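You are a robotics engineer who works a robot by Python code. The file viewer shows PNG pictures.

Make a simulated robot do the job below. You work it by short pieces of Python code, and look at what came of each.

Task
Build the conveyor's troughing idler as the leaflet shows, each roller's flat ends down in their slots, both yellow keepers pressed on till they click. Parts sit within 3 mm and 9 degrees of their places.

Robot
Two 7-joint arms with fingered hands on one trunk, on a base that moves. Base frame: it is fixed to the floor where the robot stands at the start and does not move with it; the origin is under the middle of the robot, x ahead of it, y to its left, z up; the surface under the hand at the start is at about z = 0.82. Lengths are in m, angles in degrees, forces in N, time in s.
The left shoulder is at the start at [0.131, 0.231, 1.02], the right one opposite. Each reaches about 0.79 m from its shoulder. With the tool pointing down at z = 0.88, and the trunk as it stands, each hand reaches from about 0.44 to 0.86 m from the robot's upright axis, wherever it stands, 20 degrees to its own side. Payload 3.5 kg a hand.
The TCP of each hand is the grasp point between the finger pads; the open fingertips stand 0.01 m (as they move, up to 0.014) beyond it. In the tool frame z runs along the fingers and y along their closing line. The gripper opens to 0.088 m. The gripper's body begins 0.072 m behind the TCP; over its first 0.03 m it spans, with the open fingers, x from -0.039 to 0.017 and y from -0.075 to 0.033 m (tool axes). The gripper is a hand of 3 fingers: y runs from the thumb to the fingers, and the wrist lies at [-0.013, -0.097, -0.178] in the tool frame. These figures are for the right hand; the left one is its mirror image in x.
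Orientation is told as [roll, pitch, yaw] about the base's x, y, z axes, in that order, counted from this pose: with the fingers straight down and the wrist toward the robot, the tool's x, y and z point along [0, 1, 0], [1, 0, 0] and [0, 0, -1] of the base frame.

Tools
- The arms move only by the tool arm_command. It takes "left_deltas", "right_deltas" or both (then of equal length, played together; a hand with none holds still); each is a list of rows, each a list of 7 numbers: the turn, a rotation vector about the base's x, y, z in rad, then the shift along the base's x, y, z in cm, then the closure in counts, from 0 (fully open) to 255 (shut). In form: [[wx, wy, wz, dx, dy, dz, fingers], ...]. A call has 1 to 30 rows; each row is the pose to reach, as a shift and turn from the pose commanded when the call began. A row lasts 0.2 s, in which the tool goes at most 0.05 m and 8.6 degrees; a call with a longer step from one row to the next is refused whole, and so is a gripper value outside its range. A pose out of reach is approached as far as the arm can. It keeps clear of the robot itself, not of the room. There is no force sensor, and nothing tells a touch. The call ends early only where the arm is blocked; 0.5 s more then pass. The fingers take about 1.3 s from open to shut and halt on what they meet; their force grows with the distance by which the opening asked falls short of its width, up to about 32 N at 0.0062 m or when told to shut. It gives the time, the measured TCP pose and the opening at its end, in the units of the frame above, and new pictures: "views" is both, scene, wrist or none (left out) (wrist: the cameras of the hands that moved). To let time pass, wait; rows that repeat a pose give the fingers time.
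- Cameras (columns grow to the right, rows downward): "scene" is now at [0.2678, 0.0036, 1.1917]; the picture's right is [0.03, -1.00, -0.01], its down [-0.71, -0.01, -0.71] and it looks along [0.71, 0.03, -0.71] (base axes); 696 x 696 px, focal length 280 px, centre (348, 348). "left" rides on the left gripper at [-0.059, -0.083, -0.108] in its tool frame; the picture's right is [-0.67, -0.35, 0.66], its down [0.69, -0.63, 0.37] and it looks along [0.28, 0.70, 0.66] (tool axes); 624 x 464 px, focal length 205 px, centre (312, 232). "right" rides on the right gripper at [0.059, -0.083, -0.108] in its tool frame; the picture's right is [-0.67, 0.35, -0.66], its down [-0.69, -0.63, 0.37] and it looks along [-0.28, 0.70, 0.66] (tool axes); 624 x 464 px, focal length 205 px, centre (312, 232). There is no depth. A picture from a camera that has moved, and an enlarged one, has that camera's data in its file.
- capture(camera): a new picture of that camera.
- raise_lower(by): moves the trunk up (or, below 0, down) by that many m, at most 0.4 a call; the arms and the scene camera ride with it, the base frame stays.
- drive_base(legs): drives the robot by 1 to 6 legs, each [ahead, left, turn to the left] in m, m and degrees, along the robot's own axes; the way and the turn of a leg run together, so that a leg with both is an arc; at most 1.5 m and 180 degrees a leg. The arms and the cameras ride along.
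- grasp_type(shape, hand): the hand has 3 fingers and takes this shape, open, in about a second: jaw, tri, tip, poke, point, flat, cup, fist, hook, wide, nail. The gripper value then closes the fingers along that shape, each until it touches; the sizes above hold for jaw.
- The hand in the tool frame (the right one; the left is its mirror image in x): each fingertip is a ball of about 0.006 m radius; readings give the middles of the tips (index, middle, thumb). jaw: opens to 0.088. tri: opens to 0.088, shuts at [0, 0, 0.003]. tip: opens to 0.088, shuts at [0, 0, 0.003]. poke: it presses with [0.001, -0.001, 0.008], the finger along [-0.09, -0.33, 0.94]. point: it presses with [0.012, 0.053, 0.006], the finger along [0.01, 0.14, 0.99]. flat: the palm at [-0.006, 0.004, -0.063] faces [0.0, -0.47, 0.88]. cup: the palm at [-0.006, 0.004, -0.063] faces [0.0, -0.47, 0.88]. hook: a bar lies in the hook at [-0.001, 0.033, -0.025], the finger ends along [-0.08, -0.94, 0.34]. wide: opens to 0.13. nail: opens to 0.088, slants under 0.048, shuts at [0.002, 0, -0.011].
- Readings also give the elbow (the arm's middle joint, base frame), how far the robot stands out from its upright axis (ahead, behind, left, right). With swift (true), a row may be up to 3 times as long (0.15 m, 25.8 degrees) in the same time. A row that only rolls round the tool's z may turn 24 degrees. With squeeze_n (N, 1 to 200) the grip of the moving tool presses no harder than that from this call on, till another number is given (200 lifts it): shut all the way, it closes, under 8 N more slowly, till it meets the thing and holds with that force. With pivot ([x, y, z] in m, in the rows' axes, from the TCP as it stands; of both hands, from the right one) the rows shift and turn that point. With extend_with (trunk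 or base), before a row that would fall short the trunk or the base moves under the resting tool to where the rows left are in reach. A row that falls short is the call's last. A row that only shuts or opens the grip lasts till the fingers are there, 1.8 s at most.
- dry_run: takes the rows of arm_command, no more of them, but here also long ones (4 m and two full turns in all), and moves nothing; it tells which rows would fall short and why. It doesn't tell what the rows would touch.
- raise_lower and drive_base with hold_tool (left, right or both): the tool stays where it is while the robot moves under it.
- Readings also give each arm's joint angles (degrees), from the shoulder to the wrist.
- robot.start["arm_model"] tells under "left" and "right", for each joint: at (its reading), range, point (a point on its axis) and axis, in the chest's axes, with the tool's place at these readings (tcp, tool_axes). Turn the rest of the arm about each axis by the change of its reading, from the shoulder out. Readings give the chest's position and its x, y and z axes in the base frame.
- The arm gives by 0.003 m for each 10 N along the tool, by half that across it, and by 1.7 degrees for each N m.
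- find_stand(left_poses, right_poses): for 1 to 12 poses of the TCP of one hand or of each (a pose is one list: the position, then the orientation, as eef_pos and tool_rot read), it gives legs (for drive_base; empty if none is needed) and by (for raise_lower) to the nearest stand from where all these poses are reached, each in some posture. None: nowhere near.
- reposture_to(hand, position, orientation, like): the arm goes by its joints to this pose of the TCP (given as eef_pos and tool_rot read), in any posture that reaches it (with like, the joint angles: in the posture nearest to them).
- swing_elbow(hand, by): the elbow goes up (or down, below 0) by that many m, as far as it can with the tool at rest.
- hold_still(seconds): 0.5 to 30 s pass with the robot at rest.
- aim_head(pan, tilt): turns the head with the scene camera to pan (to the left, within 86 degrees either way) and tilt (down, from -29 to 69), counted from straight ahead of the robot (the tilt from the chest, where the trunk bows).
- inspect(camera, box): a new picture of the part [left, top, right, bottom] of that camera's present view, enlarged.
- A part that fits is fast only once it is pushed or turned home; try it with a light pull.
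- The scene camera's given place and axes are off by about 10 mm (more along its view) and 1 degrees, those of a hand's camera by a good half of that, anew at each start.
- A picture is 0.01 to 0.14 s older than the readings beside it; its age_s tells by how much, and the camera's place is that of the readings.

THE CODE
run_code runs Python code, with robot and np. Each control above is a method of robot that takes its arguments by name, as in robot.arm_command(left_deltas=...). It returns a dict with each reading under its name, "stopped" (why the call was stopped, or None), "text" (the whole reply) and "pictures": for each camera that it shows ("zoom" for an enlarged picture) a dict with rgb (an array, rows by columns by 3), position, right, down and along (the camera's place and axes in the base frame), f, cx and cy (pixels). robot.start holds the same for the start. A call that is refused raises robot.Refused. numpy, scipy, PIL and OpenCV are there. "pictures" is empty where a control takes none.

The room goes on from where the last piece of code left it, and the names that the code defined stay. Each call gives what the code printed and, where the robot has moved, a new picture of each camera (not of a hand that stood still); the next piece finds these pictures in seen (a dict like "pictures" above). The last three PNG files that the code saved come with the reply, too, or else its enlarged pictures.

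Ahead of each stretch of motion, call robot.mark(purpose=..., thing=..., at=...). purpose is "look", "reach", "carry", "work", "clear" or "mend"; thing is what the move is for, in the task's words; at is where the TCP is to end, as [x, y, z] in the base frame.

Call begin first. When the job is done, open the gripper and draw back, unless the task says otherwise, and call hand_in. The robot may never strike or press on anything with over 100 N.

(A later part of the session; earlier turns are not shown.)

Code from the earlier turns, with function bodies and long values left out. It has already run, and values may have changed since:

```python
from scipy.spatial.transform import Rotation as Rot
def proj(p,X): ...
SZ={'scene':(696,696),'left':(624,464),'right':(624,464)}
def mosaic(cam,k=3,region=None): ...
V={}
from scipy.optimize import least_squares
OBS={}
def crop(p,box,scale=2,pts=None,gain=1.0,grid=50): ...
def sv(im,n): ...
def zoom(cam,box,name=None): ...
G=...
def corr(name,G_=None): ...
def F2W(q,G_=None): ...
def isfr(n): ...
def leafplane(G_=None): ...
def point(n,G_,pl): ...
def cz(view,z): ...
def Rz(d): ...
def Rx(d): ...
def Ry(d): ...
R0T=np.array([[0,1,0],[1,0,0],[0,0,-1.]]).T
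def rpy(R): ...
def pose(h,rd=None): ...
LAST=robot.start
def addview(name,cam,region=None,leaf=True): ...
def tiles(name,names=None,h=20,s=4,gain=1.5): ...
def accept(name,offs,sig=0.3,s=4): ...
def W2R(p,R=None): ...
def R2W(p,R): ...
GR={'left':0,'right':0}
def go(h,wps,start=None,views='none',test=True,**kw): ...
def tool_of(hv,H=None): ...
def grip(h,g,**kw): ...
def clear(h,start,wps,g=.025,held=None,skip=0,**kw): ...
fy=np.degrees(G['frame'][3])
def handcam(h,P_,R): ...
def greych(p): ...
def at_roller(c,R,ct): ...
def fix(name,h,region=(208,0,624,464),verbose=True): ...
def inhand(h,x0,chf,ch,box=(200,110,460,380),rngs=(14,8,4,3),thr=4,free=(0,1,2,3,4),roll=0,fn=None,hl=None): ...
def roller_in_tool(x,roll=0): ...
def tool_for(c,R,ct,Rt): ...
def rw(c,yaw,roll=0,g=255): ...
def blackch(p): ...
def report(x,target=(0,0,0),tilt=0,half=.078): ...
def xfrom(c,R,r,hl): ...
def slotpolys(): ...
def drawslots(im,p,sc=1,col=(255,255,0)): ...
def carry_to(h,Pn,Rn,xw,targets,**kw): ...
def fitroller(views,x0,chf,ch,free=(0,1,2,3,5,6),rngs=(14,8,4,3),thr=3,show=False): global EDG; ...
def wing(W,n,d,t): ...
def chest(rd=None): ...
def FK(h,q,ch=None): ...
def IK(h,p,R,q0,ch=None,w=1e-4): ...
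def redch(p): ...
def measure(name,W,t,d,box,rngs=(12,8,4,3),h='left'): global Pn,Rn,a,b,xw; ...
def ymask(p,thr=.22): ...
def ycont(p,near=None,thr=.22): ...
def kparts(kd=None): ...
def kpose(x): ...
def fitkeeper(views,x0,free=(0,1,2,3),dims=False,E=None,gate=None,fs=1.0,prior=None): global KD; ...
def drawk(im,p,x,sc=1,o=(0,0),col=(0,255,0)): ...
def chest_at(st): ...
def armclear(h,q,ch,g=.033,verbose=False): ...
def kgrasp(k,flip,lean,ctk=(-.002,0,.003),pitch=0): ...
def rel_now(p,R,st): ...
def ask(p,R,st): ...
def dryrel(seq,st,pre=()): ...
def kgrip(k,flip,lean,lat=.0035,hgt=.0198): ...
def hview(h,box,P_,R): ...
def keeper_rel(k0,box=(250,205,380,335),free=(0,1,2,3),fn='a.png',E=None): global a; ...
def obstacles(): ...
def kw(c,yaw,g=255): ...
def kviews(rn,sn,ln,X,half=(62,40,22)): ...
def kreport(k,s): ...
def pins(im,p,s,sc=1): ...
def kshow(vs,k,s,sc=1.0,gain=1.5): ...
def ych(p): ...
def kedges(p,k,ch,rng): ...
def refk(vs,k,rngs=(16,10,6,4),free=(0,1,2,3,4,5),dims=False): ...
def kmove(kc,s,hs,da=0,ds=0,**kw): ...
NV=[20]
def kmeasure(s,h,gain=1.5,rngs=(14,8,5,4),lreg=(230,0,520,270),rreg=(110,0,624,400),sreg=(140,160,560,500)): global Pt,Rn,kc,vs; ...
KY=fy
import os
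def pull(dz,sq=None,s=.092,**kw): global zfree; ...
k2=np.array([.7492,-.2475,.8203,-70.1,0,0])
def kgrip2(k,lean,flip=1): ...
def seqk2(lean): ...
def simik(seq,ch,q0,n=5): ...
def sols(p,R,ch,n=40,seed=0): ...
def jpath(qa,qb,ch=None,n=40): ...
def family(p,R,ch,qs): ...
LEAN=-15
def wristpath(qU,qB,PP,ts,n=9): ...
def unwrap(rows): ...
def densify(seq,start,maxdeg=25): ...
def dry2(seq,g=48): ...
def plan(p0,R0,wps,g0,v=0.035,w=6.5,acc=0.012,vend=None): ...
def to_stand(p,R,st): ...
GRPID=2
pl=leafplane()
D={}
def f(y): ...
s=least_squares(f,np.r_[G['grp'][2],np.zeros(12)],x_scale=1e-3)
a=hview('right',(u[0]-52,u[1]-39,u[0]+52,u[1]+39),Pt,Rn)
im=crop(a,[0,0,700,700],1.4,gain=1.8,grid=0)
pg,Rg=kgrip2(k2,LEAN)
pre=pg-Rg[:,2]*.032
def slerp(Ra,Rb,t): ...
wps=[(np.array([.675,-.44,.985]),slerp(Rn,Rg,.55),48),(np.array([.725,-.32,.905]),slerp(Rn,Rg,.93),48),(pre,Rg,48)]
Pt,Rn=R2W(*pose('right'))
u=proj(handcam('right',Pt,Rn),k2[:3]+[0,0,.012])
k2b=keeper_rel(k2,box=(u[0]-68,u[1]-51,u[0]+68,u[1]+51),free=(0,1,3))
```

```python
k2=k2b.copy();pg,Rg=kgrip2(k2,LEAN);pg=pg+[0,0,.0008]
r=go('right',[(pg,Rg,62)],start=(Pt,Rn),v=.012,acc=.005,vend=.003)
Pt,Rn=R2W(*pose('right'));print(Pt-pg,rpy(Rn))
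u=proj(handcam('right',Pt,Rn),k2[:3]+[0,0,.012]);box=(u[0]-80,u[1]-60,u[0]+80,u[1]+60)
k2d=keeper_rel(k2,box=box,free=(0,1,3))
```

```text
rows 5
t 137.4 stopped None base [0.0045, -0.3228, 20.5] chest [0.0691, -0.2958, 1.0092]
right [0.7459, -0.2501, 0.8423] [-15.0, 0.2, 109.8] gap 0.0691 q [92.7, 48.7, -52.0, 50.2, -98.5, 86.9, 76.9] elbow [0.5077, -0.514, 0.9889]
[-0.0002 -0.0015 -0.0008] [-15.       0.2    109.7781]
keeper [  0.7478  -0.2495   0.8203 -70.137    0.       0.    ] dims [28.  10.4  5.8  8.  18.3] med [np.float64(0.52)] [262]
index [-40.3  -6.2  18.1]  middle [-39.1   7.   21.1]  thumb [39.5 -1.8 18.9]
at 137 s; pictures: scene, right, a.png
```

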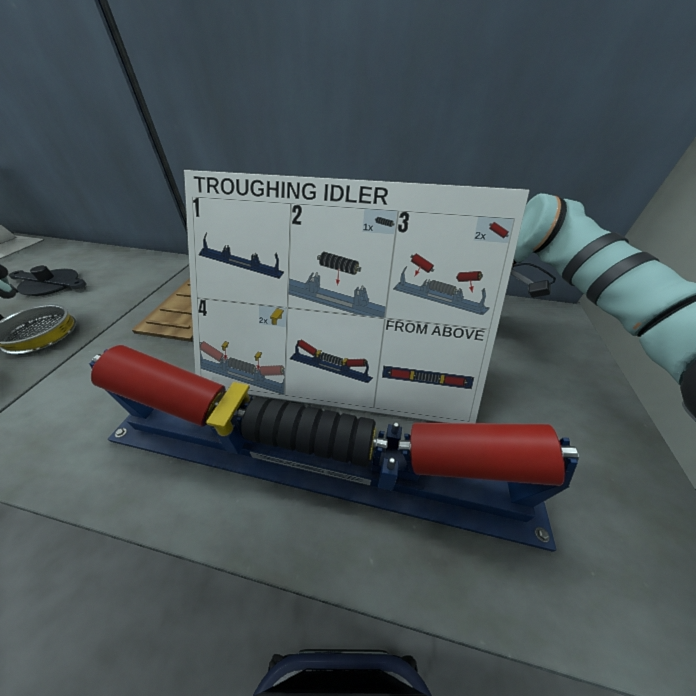

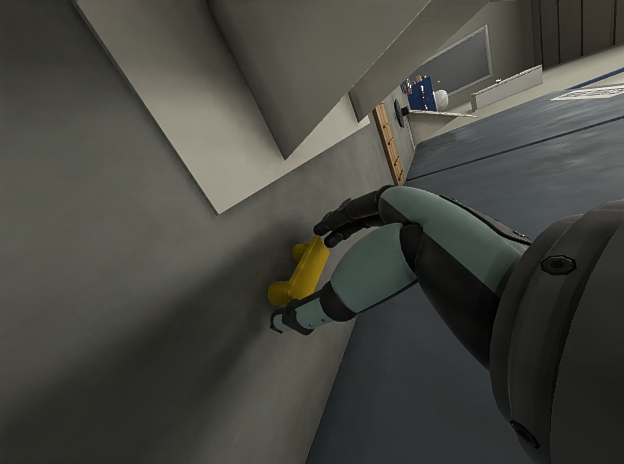

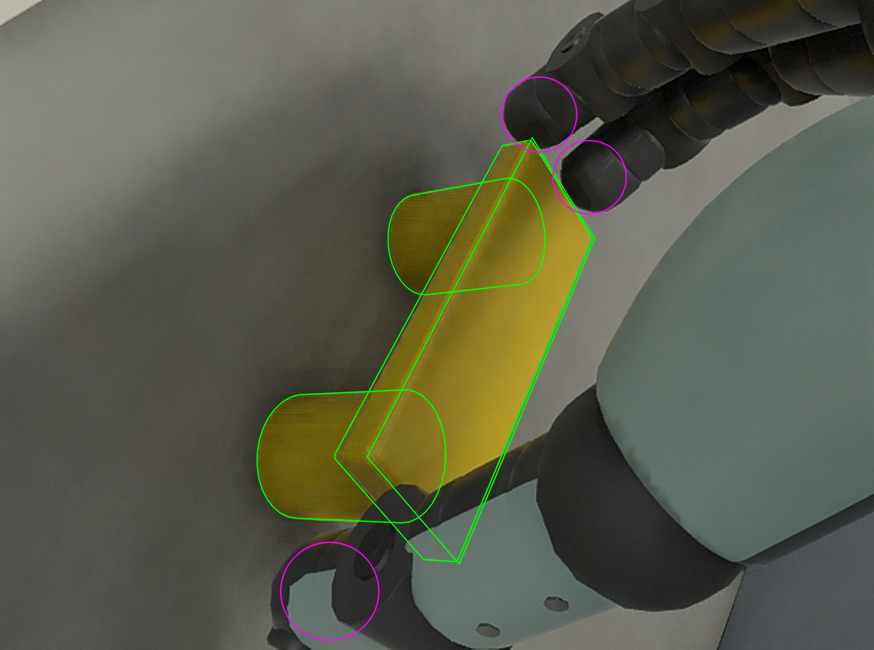

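```python
r=grip('right',255,squeeze_n=10)
Pt,Rn=R2W(*pose('right'))
k2e=keeper_rel(k2d,box=box,free=(0,1,3))
k2f=refk([a],k2e,(8,5,4));print(k2f)
c,R=kpose(k2e);ckt,Rkt=Rn.T@(c-Pt),Rn.T@R;print(ckt,np.round(Rkt,3))
```

```text
t 138.7 stopped None base [0.0045, -0.3228, 20.5] chest [0.0691, -0.2959, 1.0092]
right [0.7459, -0.2502, 0.8425] [-15.1, 0.2, 109.8] gap 0.0516 q [92.7, 48.7, -52.0, 50.3, -98.5, 86.9, 77.0] elbow [0.5077, -0.514, 0.9889]
[[0.0046, 0.03, 0.0036], [-0.009, 0.0298, 0.0031], [-0.0005, -0.0337, 0.0033]]
keeper [  0.7484  -0.2512   0.8203 -70.731    0.       0.    ] dims [28.  10.4  5.8  8.  18.3] med [np.float64(0.55)] [265]
index [-32.2  -6.3  17.4]  middle [-32.1   6.7  21.4]  thumb [31.4 -0.9 19.3]  
n [173] med mm 0.07
[  0.748   -0.2519   0.8209 -70.9242  -0.4046  -0.45  ]
[ 0.0034 -0.0022  0.0221] [[ 0.009 -0.965 -0.261]
 [-1.    -0.009 -0.003]
 [ 0.001  0.261 -0.965]]
at 139 s; pictures: scene, right, a.png
```

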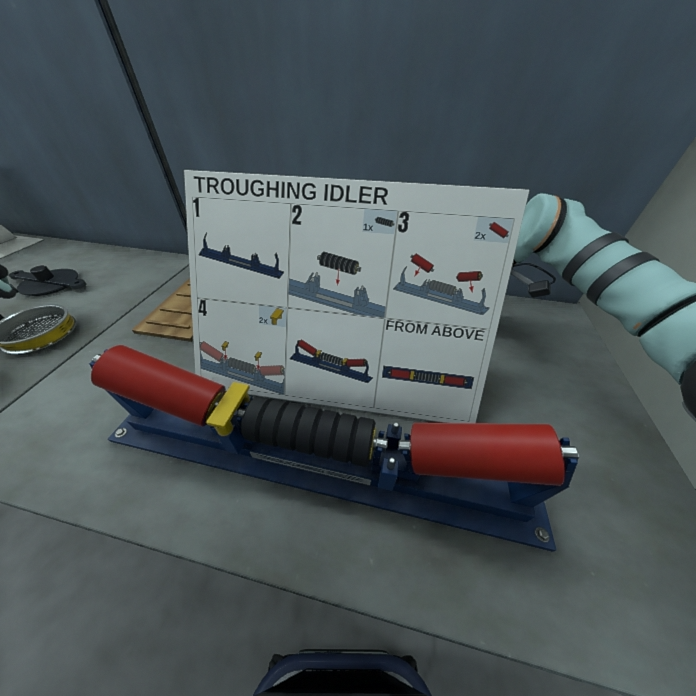

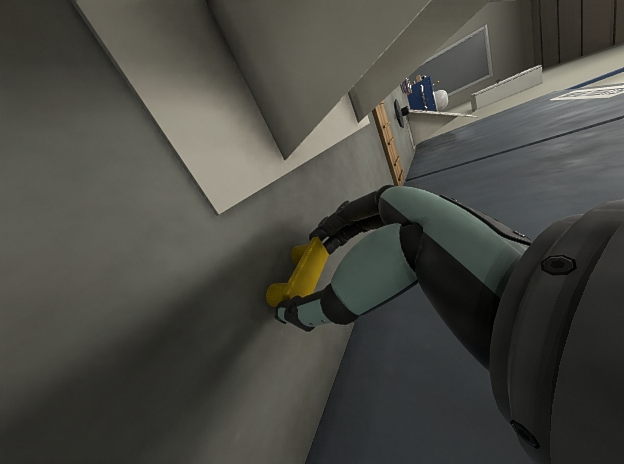

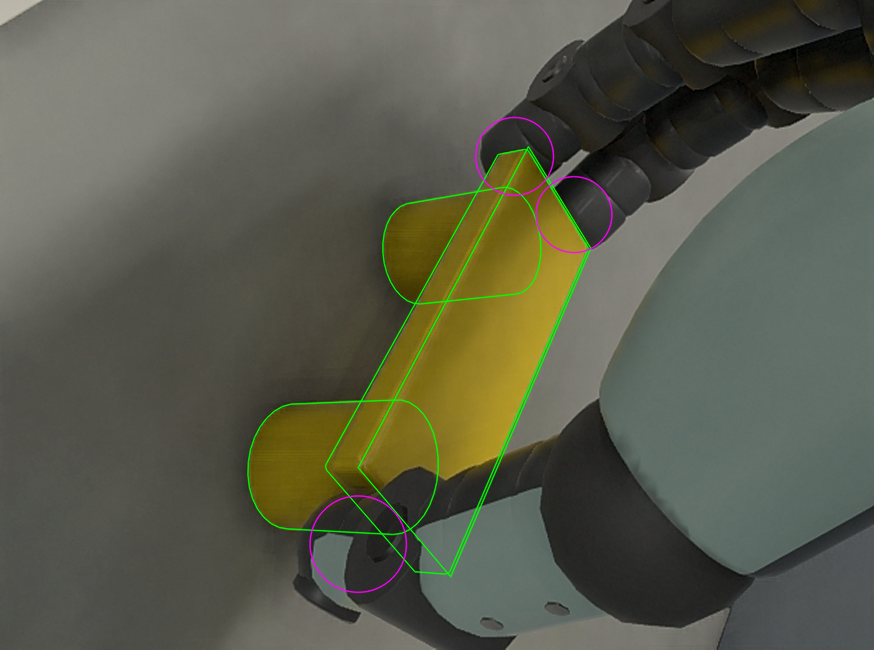

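```python
SR=-.092
heldK=[(ckt+Rkt@np.array([x,0,z]),.009) for x in(-.02,0,.02) for z in(.006,.018)]
ph,Rh=tool_for(F2W([0,SR,.0733+.026]),Rz(KY),ckt,Rkt);print(ph,rpy(Rh))
O=lambda y,l=LEAN:Rz(y)@Rx(l)@R0T
wps=[(Pt+[-.001,-.004,.025],Rn,255),(np.array([.715,-.36,.905]),O(114),255),(np.array([.60,-.43,.975]),O(134),255),(np.array([.46,-.37,1.025]),O(163),255),(np.array([.405,-.265,1.005]),O(183),255),(ph+[0,0,.025],Rh,255),(ph,Rh,255)]
for o in simik([(Pt,Rn)]+[w[:2] for w in wps],chest(),LAST['right_joint angles']): print(o)
clear('right',(Pt,Rn),wps,g=.028,held=heldK)
rows=np.array(plan(Pt,Rn,wps,255,v=.035,w=7,acc=.01,vend=.005));print(len(rows));print(rows[:,3:6].round(1)+Pt*100)
print(dry2([W2R(*w[:2]) for w in wps]+[W2R(ph-[0,0,.04],Rh)],255))
```

```text
[ 0.3933 -0.2291  0.9415] [ -15.1       0.2    -171.2523]
([95, 50, -52, 50, -99, 89, 77], [0.066, 0.058, 0.084, -0.0])
([89, 68, -49, 66, -93, 97, 71], [0.067, 0.071, 0.093, -0.0])
([85, 88, -44, 89, -82, 113, 55], [0.053, 0.136, 0.143, -0.0])
([94, 83, -39, 108, -75, 120, 56], [0.071, 0.152, 0.23, -0.0])
([102, 60, -46, 107, -79, 118, 57], [0.105, 0.118, 0.303, -0.0])
([102, 52, -50, 106, -82, 115, 55], [0.089, 0.096, 0.32, -0.0])
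([99, 52, -51, 108, -83, 113, 55], [0.077, 0.086, 0.323, -0.0])
57 {'table': (np.float64(0.009), 0, 34), 'outerR': (np.float64(0.042), 40, 34), 'innerR': (np.float64(0.006), 56, 34), 'black': (np.float64(0.013), 56, 34), 'wingR': (np.float64(0.005), 56, 34)}
23
[[ 74.5294 -25.0928  85.25  ]
 [ 74.3294 -25.7928  87.25  ]
 [ 73.7294 -28.6928  88.55  ]
 [ 72.9294 -31.9928  89.25  ]
 [ 71.9294 -35.1928  90.15  ]
 [ 70.1294 -37.7928  91.65  ]
 [ 67.8294 -39.7928  93.25  ]
 [ 65.1294 -41.4928  94.85  ]
 [ 62.2294 -42.6928  96.35  ]
 [ 59.1294 -42.9928  97.85  ]
 [ 56.0294 -42.3928  99.35  ]
 [ 52.9294 -41.1928 100.55  ]
 [ 49.9294 -39.7928 101.65  ]
 [ 47.1294 -37.8928 102.45  ]
 [ 44.7294 -35.4928 102.45  ]
 [ 43.0294 -32.4928 102.05  ]
 [ 41.6294 -29.3928 101.35  ]
 [ 40.5294 -26.4928 100.55  ]
 [ 39.7294 -24.3928  99.05  ]
 [ 39.4294 -23.0928  97.45  ]
 [ 39.3294 -22.8928  95.75  ]
 [ 39.3294 -22.8928  94.65  ]
 [ 39.3294 -22.8928  94.15  ]]
every row is in reach
at 139 s; pictures: scene
```

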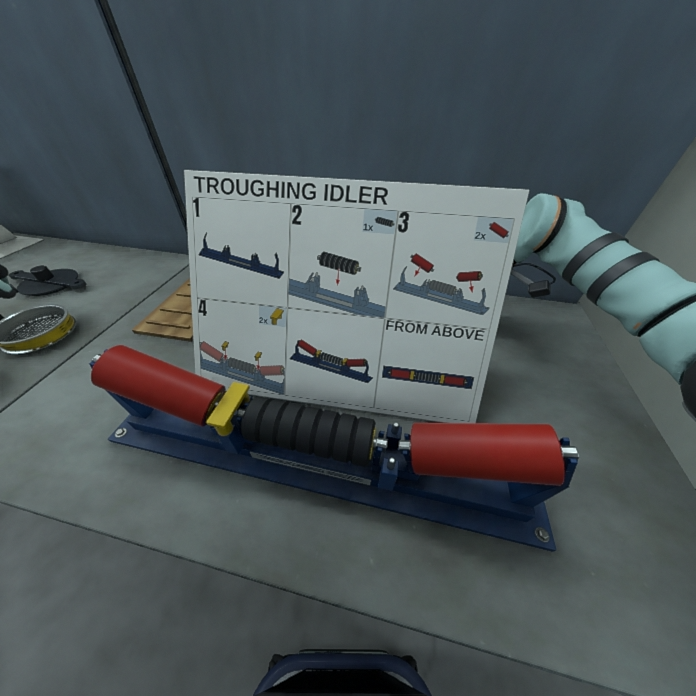

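```python
clear('right',(ph,Rh),[(ph-[0,0,.028],Rh,255)],g=.028)
robot.mark(purpose='carry',thing='second yellow keeper',at=[float(a) for a in ph-[0,0,.026]])
r=go('right',wps,start=(Pt,Rn),v=.032,w=6.5,acc=.008,vend=.004)
Pt,Rn=R2W(*pose('right'));print(Pt-ph,rpy(Rn))
```

```text
3 {'beam': (np.float64(0.052), 2, 0), 'innerR': (np.float64(-0.005), 2, 0), 'black': (np.float64(0.013), 1, 17), 'wingR': (np.float64(0.004), 2, 4)}
rows 26
t 144.4 stopped None base [0.0045, -0.3228, 20.5] chest [0.0674, -0.2954, 1.0095]
right [0.3953, -0.2285, 0.9423] [-14.9, -0.1, -171.3] gap 0.0492 q [99.0, 52.2, -50.9, 107.9, -83.1, 113.0, 55.3] elbow [0.5049, -0.5176, 1.0267]
[0.0014 0.001  0.0008] [ -14.9      -0.1    -171.3219]
at 144 s; pictures: scene, right
```

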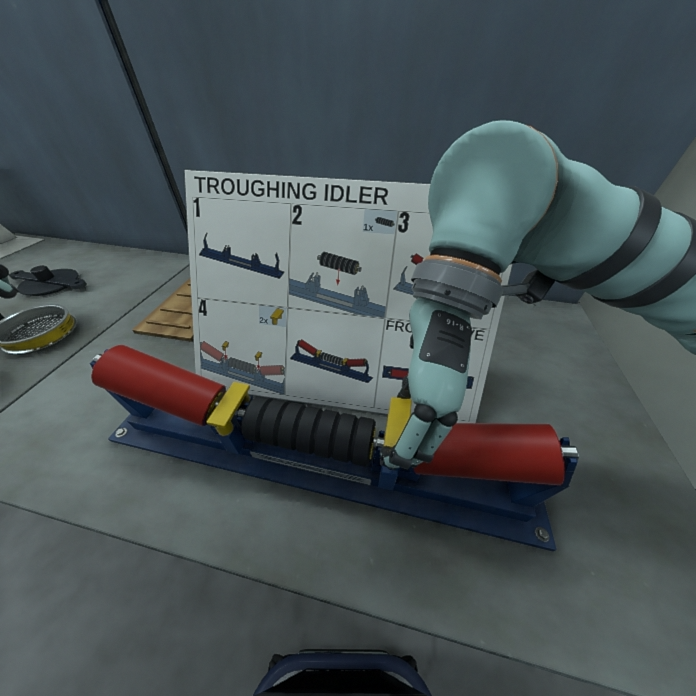

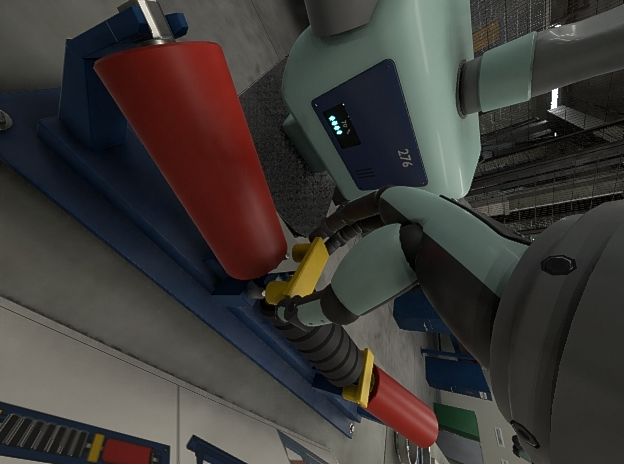

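```python
print(LAST['right_fingertips'])
Pt,Rn=fix('r43','right',(0,0,624,464));fix('s43','scene',(140,160,620,560));fix('l43','left',(200,0,560,270))
sv(tiles('r43',h=24,s=4,gain=2),'d.png')
k=np.r_[F2W([0,SR,.0733+.027]),KY,0,0];vs=kviews('r43','s43','l43',k[:3]+[0,0,.003],(72,46,42));kshow(vs,k,SR,1.2,1.7)
os.remove('a.png') if False else None
```

```text
[[0.0043, 0.0289, 0.0035], [-0.0093, 0.0297, 0.0028], [0.0003, -0.0339, 0.0017]]
r43 few 2
fix r43 0 rms 0 dv [0. 0. 0.] [ 0.395  -0.2278  0.9416] [ -15.03   -0.11 -171.27]
s43 56 54
scene dv [ 0.3416  0.1793 -0.1677] [ 0.0162 -0.0187 -0.0146]
l43 65 64
fix l43 64 rms 0.17 dv [-1.1  0.9 -1.2] [0.284  0.1155 1.0494] [-0.17 -0.09 -9.46]
at 144 s; pictures: a.png, b.png, c.png
```

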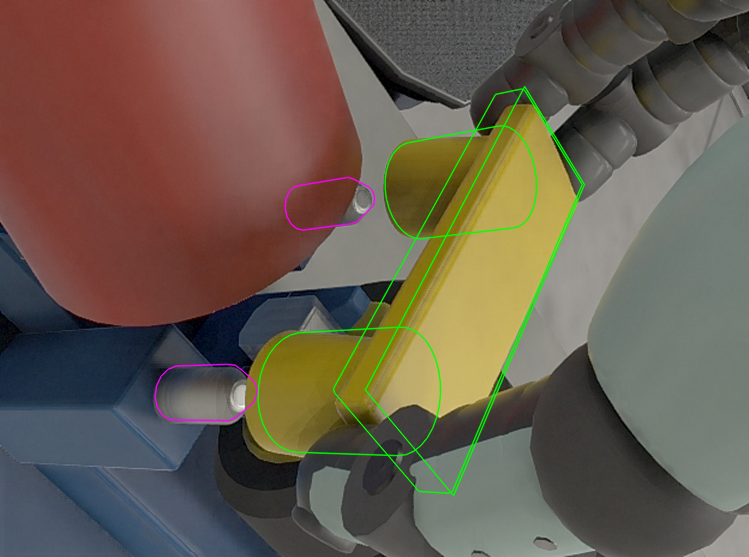

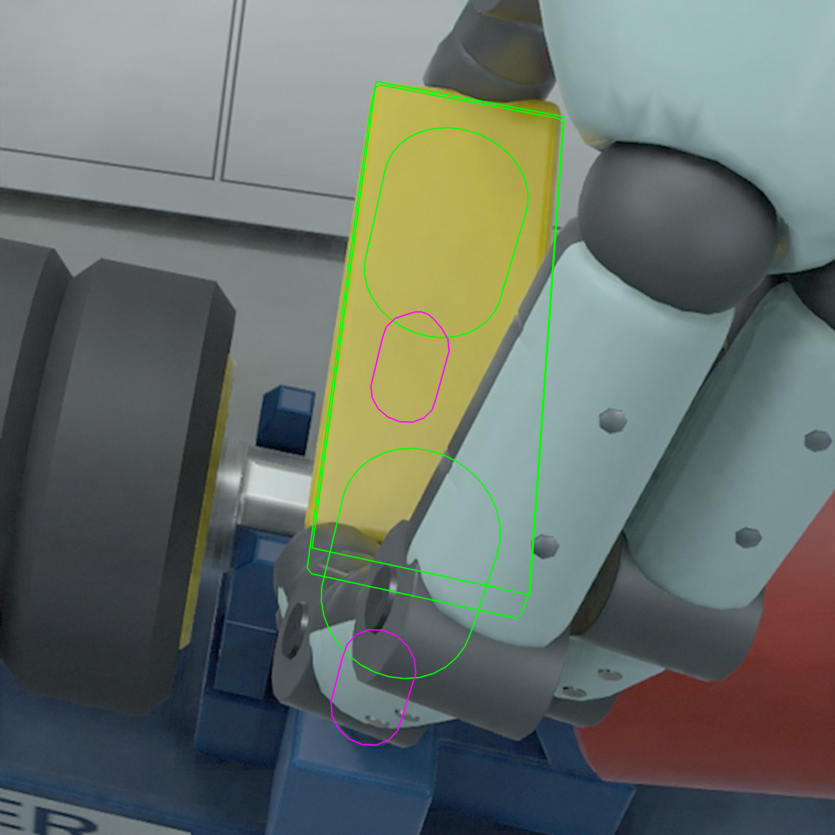

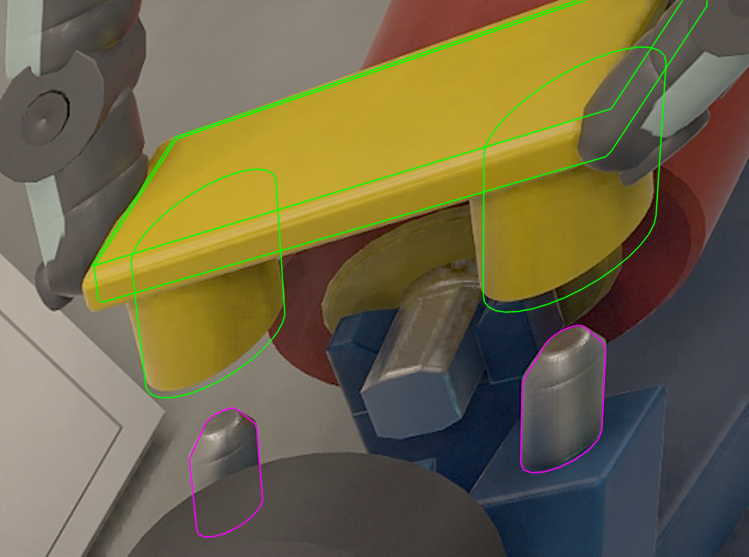

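```python
kc=refk(vs,k,(22,14,8,5,4));kreport(kc,SR)
for p in vs: print(p['cam']);kreport(refk([p],kc,(5,4)),SR)
c,R=kpose(kc)
for n,t in zip(('index','middle','thumb'),LAST['right_fingertips']): print(n,np.round(R.T@(Pt+Rn@t-c)*1e3,1),end='  ')
kshow(vs,kc,SR,1.2,1.7);os.remove('b.png');sv(tiles('r43',h=24,s=4,gain=2),'d.png')
```

```text
n [170, 158, 290] med mm 0.14
front socket [ 1.  -1.7 27.9] back socket [ 1.  -2.2 26.9] yaw,pitch,roll [-0.8  1.4 -6.3]
right
n [192] med mm 0.1
front socket [ 1.  -1.5 27.7] back socket [ 1.  -1.6 26.1] yaw,pitch,roll [-0.2  2.2 -7.4]
scene
n [164] med mm 0.04
front socket [ 1.7 -1.9 27. ] back socket [ 1.6 -2.5 25.6] yaw,pitch,roll [-0.9  2.  -6.8]
left
n [290] med mm 0.11
front socket [ 1.9 -3.5 26.7] back socket [ 1.9 -3.7 26. ] yaw,pitch,roll [-0.2  0.9 -6.5]
index [-30.7  -5.2  15.2]  middle [-31.9   7.2  20.8]  thumb [31.9 -0.9 19.9]
at 144 s; pictures: a.png, c.png, d.png
```

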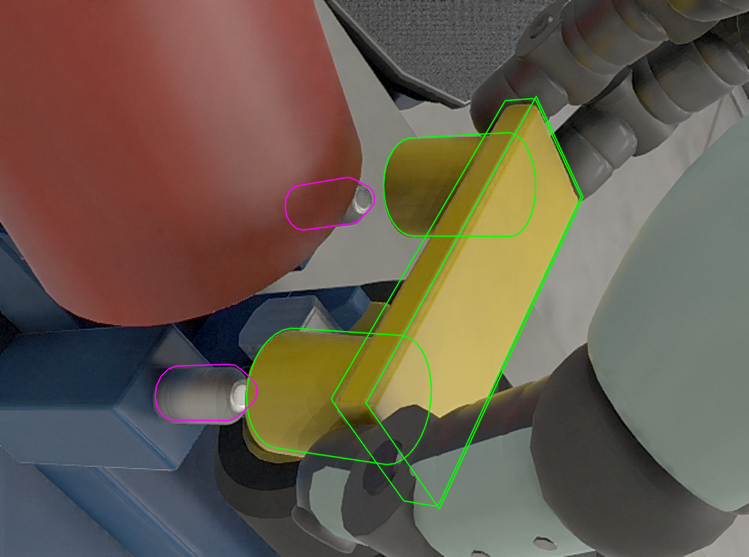

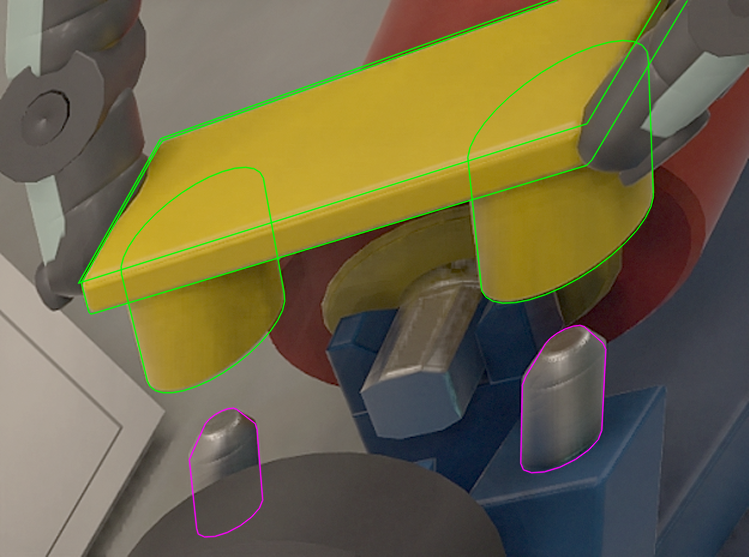

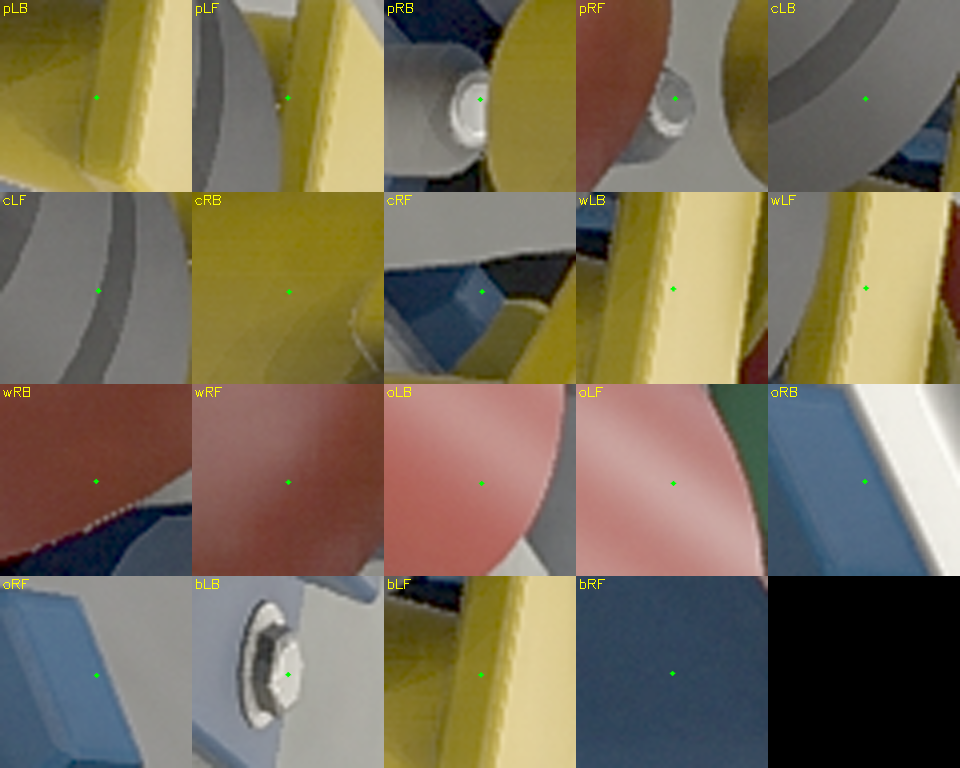

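```python
def refix(name):
    G['dv'][name]=np.zeros(6);pl=leafplane()
    ns=[n for n in OBS if name in OBS[n] and (n in G['lp'] or isfr(n))]
    X=np.array([point(n,G,pl) for n in ns]).reshape(-1,3);ob=np.array([OBS[n][name] for n in ns]).reshape(-1,3)
    def f(d):
        G['dv'][name]=d;e=((proj(corr(name),X)-ob[:,:2])/ob[:,2:]).ravel()
        return np.r_[e/np.sqrt(np.sqrt(1+(e/2)**2)),d/([.0007]*3+[.002]*3)]
    s=least_squares(f,np.zeros(6),x_scale=1e-3);G['dv'][name]=s.x;P_,R=tool_of(name);print('refix',np.round(s.x*1e3,2),P_,rpy(R));return P_,R
accept('r43',dict(pRB=(-5,7),pRF=(-4,4),bLB=(-1,-5)),sig=.2)
Pt,Rn=refix('r43');vs[0]=cz('r43',vs[0])
kc=refk(vs,kc,(6,4));kreport(kc,SR)
def kmove2(kc,s,hs,da=0,ds=0,lev=1.0,**kw):
    c,R=kpose(kc);ct_,Rt_=Rn.T@(c-Pt),Rn.T@R
    return go('right',[tool_for(F2W([da,s+ds,.0733+h]),Rz(KY)@Ry(kc[4]*(1-lev))@Rx(kc[5]*(1-lev)),ct_,Rt_)+(GR['right'],) for h in hs],start=(Pt,Rn),**kw)
r=kmove2(kc,SR,[.018],v=.006,w=2.5,acc=.003,vend=.002)
```

```text
refix [ 0.26 -0.58  0.02 -1.58  0.44  1.01] [ 0.3947 -0.228   0.9419] [ -15.0394   -0.1149 -171.38  ]
n [182, 158, 289] med mm 0.13
front socket [ 0.9 -1.6 28. ] back socket [ 0.9 -2.1 26.9] yaw,pitch,roll [-0.8  1.5 -6.2]
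rows 4
t 145.7 stopped None base [0.0045, -0.3228, 20.5] chest [0.0674, -0.2954, 1.0095]
right [0.393, -0.229, 0.9322] [-21.2, 1.6, -170.6] gap 0.0492 q [94.8, 54.1, -48.0, 112.0, -83.0, 107.7, 53.9] elbow [0.505, -0.5389, 1.0122]
at 146 s; pictures: scene, right
```

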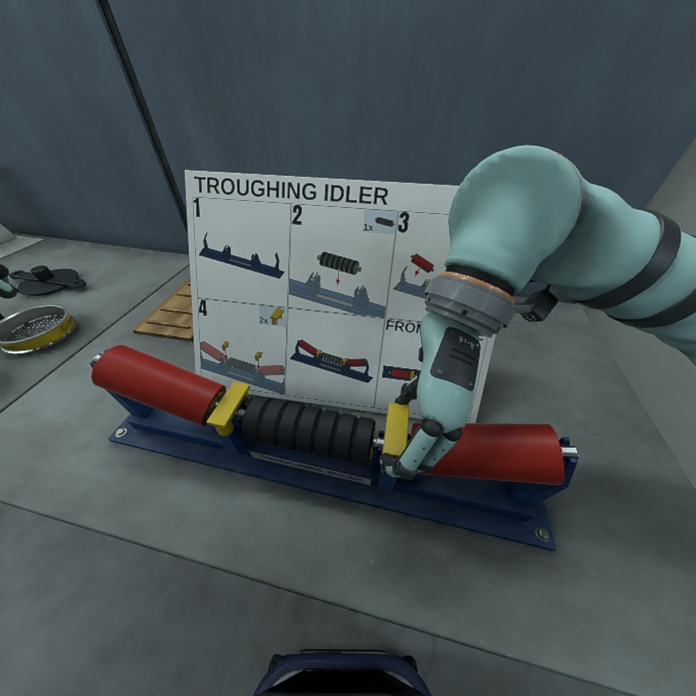

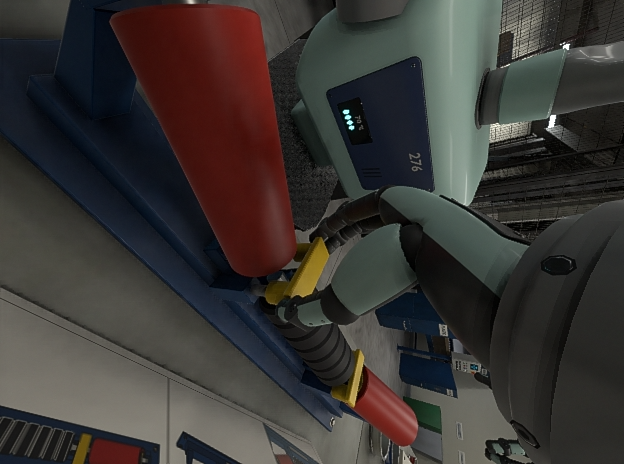

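```python
def kmeas2(h,rngs=(14,8,5,4),k0=None,show=True,gain=1.7):
    "keeper from the two leaflet-located cameras; the hand camera is then located on the keeper-independent reading"
    global Pt,Rn,vs,kc
    NV[0]+=1;n=str(NV[0]+10);V['r'+n]=mosaic('right',3,(200,200,400,340));V['r'+n]['grp']=GRPID;V['r'+n]['rd']=LAST;G['dv']['r'+n]=np.zeros(6);Pt,Rn=tool_of('r'+n)
    fix('s'+n,'scene',(140,160,620,560));fix('l'+n,'left',(200,0,560,270),verbose=False)
    k=np.r_[F2W([0,SR,.0733+h]),KY,0,0] if k0 is None else k0;vs=kviews('r'+n,'s'+n,'l'+n,k[:3]+[0,0,.006],(72,46,42))
    k=refk(vs[1:],k,rngs);print('scene+left');kreport(k,SR);kc=refk(vs,k,(6,4));print('all');kreport(kc,SR)
    c,R=kpose(kc)
    for n_,t in zip(('index','middle','thumb'),LAST['right_fingertips']): print(n_,np.round(R.T@(Pt+Rn@t-c)*1e3,1),end='  ')
    print('\nhand',Pt.round(4),np.round(rpy(Rn),1),'over keeper',((Pt-c)*1e3).round(1))
    if show: kshow(vs,kc,SR,1.2,gain)
kmeas2(.018)
```

```text
s51 58 56
scene dv [ 0.3746  0.1059 -0.1457] [ 0.01   -0.0185 -0.0174]
l51 65 64
n [203, 307] med mm 0.11
scene+left
front socket [-0.3  0.3 18.6] back socket [-0.3  0.6 18.7] yaw,pitch,roll [ 0.5 -0.2 -1.1]
n [167, 202, 307] med mm 0.14
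all
front socket [-0.3  0.4 18.7] back socket [-0.3  0.7 18.7] yaw,pitch,roll [ 0.5 -0.  -0.9]
index [-30.3  -6.   15.7]  middle [-31.1   6.4  21.1]  thumb [31.7 -1.8 20.9]  
hand [ 0.3936 -0.2285  0.9334] [ -21.1    1.6 -170.4] over keeper [-1.2 -2.8 21.4]
at 146 s; pictures: a.png, b.png, c.png
```

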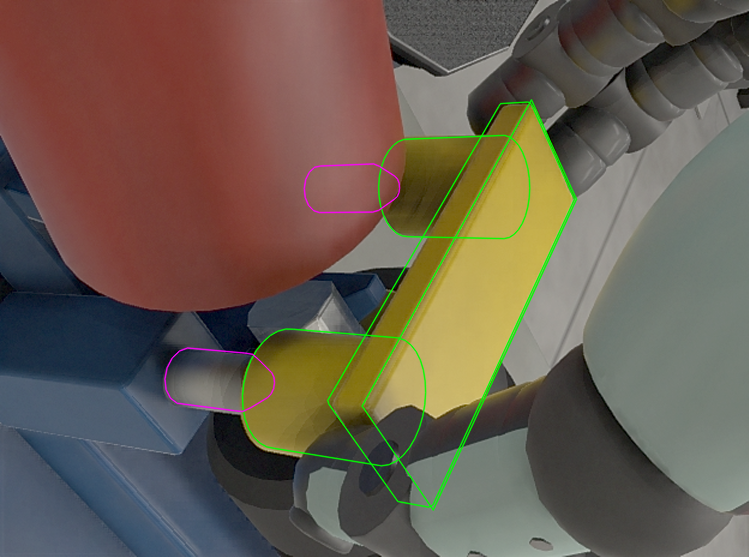

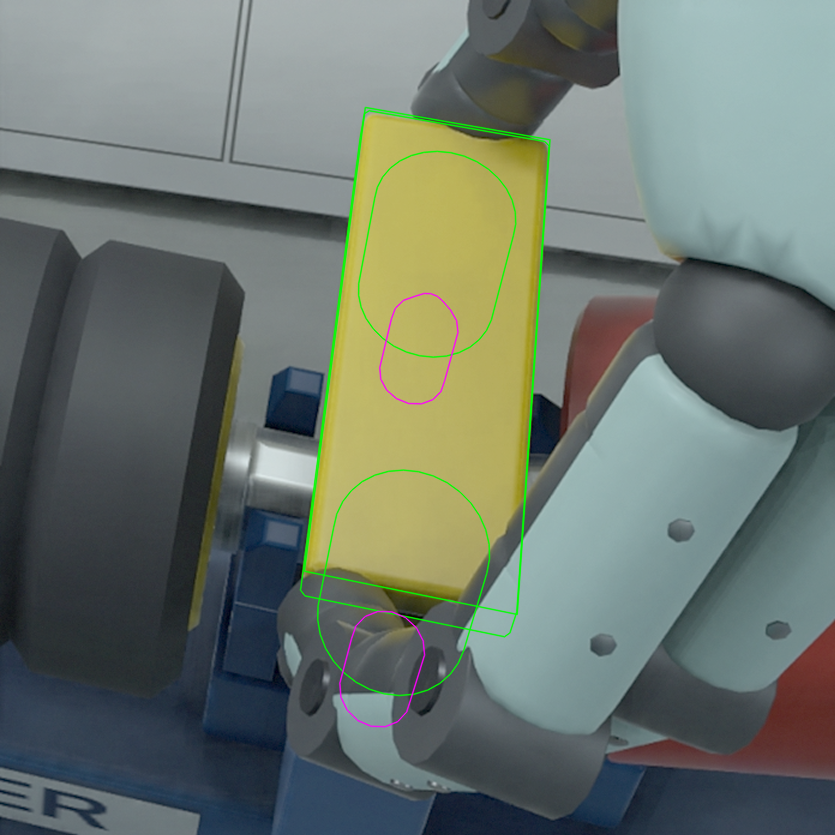

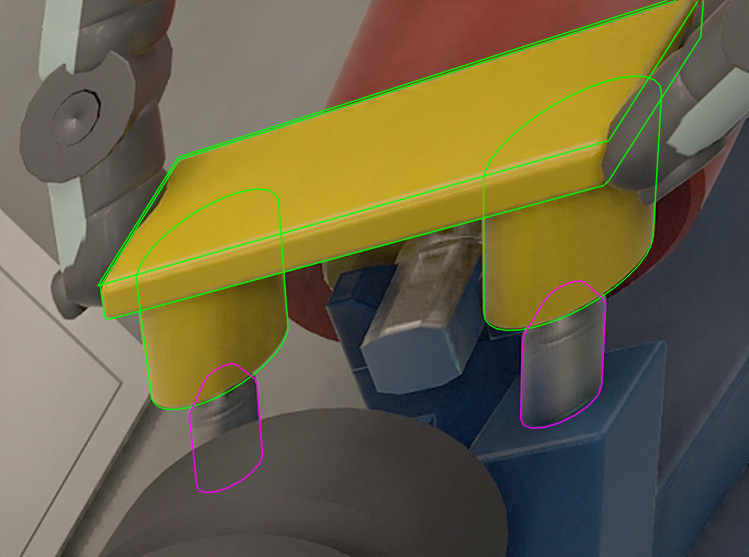

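```python
r=kmove2(kc,SR,[.016,.003],v=.005,acc=.003,vend=.002)
kmeas2(.0035)
os.remove('b.png')
```

```text
rows 4
t 146.8 stopped None base [0.0046, -0.3228, 20.5] chest [0.0678, -0.2954, 1.0095]
right [0.3931, -0.2304, 0.9157] [-22.2, 1.8, -171.0] gap 0.0487 q [92.1, 54.8, -48.0, 114.1, -83.9, 105.0, 54.4] elbow [0.5039, -0.5456, 1.0013]
s52 60 58
scene dv [ 0.3871  0.1344 -0.1439] [ 0.014  -0.0194 -0.0156]
l52 65 64
n [210, 224] med mm 0.14
scene+left
front socket [-0.6  0.2  1.9] back socket [-0.6  0.2  2.2] yaw,pitch,roll [-0.1 -0.4  1.8]
n [94, 206, 225] med mm 0.14
all
front socket [-0.5  0.1  1.8] back socket [-0.5  0.2  2.3] yaw,pitch,roll [ 0.1 -0.6  1.7]
index [-31.   -7.4  15.7]  middle [-32.1   6.3  20.7]  thumb [32.4 -2.1 19.6]  
hand [ 0.392  -0.2304  0.9159] [ -22.3    1.9 -171.1] over keeper [-2.7 -4.2 20.5]
at 147 s; pictures: scene, right, a.png, c.png
```

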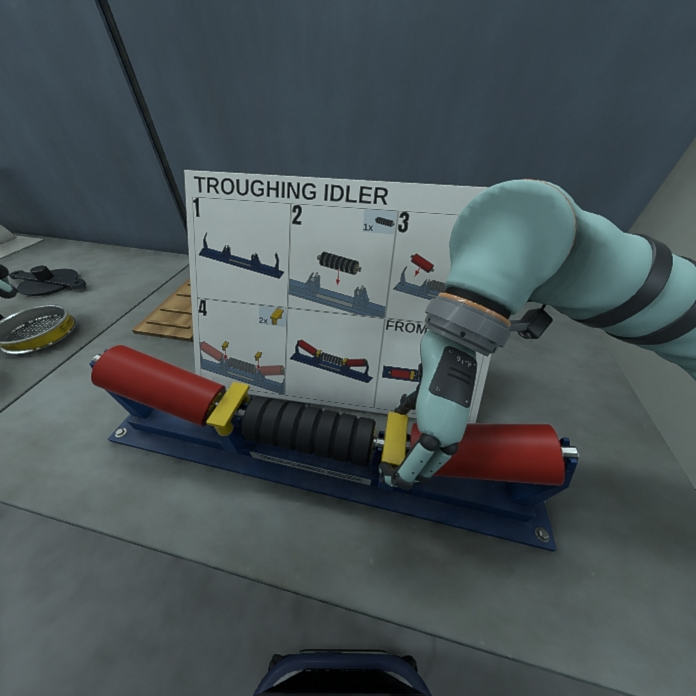

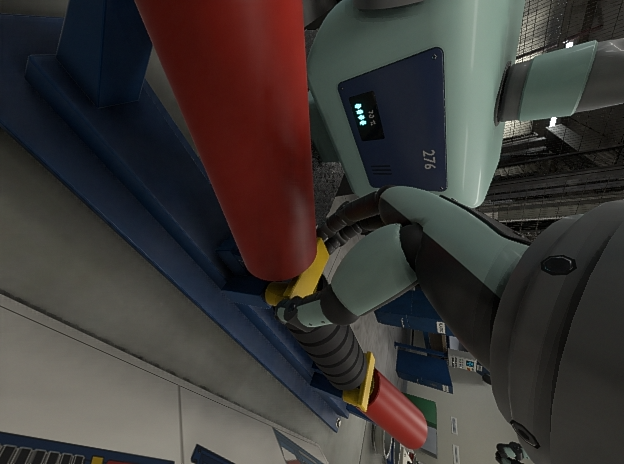

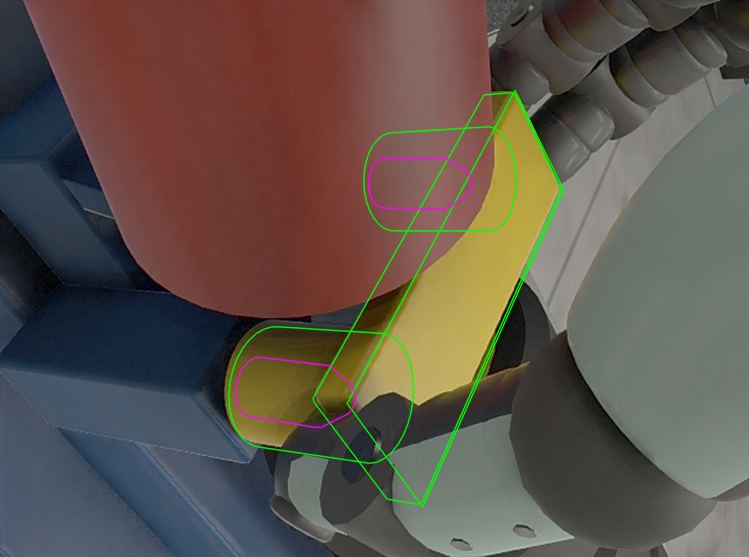

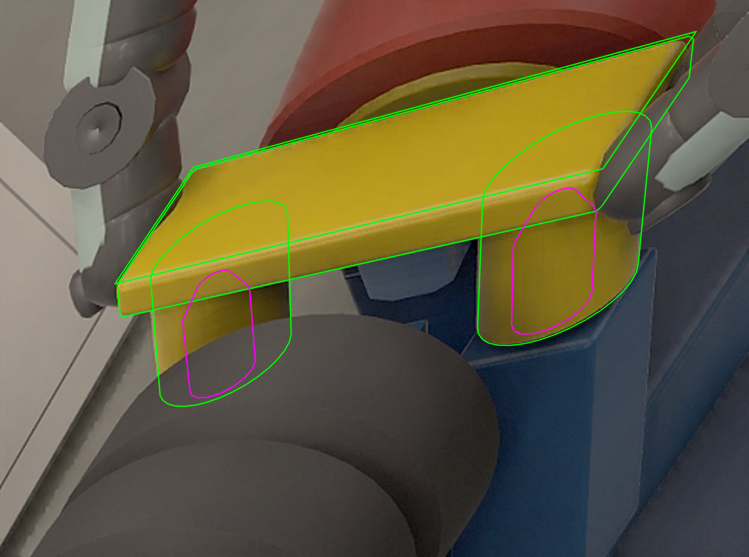

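```python
robot.mark(purpose='work',thing='second yellow keeper',at=[float(a) for a in Pt-[0,0,.002]])
z_ref=Pt[2]-(kc[2]-.8933);zfree=Pt[2]-.0145;sv_=Rz(fy)[:,1]*.0006
r=go('right',[(Pt+sv_-[0,0,.0145],Rn,255)],start=(Pt,Rn),v=.005,acc=.002,vend=.0015,squeeze_n=32)
print(LAST['right_fingertips'])
kmeas2(.0005);print('free z',zfree,'hand z',Pt[2],'est force',(Pt[2]-zfree)/.0003)
os.remove('b.png')
```

```text
rows 4
t 148.1 stopped None base [0.0046, -0.3229, 20.5] chest [0.068, -0.2965, 1.0092]
right [0.3938, -0.2321, 0.9085] [-22.3, 2.2, -171.2] gap 0.0398 q [91.0, 54.9, -48.5, 114.3, -84.5, 104.2, 53.9] elbow [0.5019, -0.5445, 0.9968]
[[0.0049, 0.0239, 0.003], [-0.0097, 0.0267, 0.0025], [-0.0024, -0.0333, 0.0017]]
s53 60 59
scene dv [ 0.4194  0.1062 -0.2035] [ 0.0132 -0.0155 -0.0103]
l53 65 63
n [212, 206] med mm 0.15
scene+left
front socket [-0.4  0.2  0.5] back socket [-0.4  0.2  0.1] yaw,pitch,roll [-0.   0.6  1.3]
n [20, 213, 208] med mm 0.15
all
front socket [-0.4  0.1  0.5] back socket [-0.4  0.1  0.1] yaw,pitch,roll [-0.   0.6  1.2]
index [-25.   -8.2   8.2]  middle [-28.3   5.2  13.8]  thumb [31.8 -1.1 14.8]  
hand [ 0.3942 -0.231   0.9075] [ -22.5    2.2 -171.1] over keeper [-0.6 -4.8 13.8]
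free z 0.9013561593940231 hand z 0.9074541245913229 est force 20.326550657665905
at 148 s; pictures: scene, right, a.png, c.png
```

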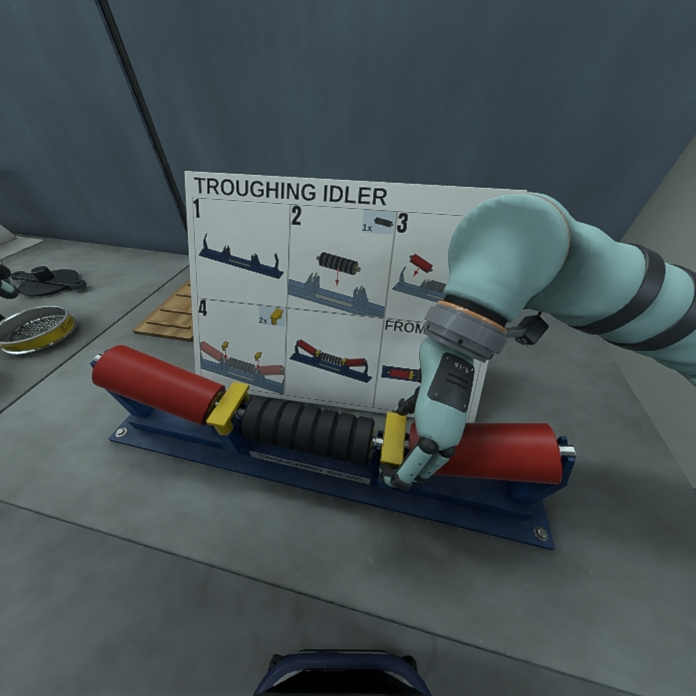

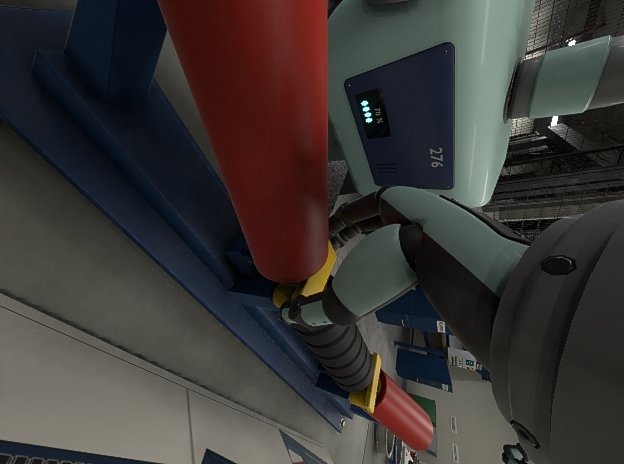

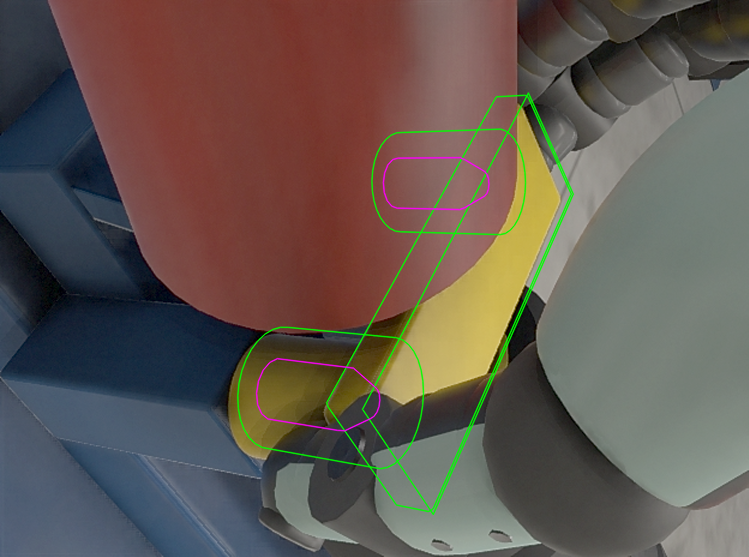

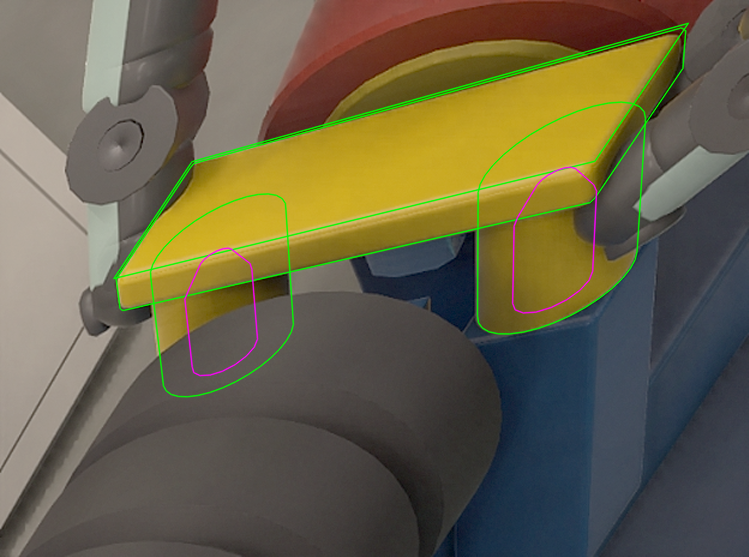

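```python
def feet(n,gain=2.2):
    out=[]
    for cam,a_,hf in(('left',-.02,16),('right',.02,36)):
        nm=cam[0]+n;X=F2W([a_,SR,.0753]);u=proj(corr(nm),X)/3;W,H=SZ[cam];hy=hf*H/W
        z=cz(nm,dict(zoom(cam,[u[0]-hf,u[1]-hy,u[0]+hf,u[1]+hy]),cam=cam));out.append(z)
    return out
fz=feet('53')
for z,fn in zip(fz,('a.png','b.png')): sv(crop(z,[0,0,700,700],1.3,gain=2.2,grid=0),fn)
k0=np.r_[F2W([0,SR,.0733]),KY,0,0]
for nm,ps in(('scene',vs[1:2]),('left',vs[2:3]),('both',vs[1:])):
    print(nm);kreport(refk(ps,k0,(8,5,4),free=(2,)),SR)
```

```text
scene
n [190] med mm 0.21
front socket [ 0.  -0.   3.2] back socket [-0.   0.   3.2] yaw,pitch,roll [0. 0. 0.]
left
n [194] med mm 0.3
front socket [ 0.  -0.   0.3] back socket [-0.   0.   0.3] yaw,pitch,roll [0. 0. 0.]
both
n [184, 195] med mm 0.3
front socket [ 0.  -0.   0.3] back socket [-0.   0.   0.3] yaw,pitch,roll [0. 0. 0.]
at 148 s; pictures: a.png, b.png
```

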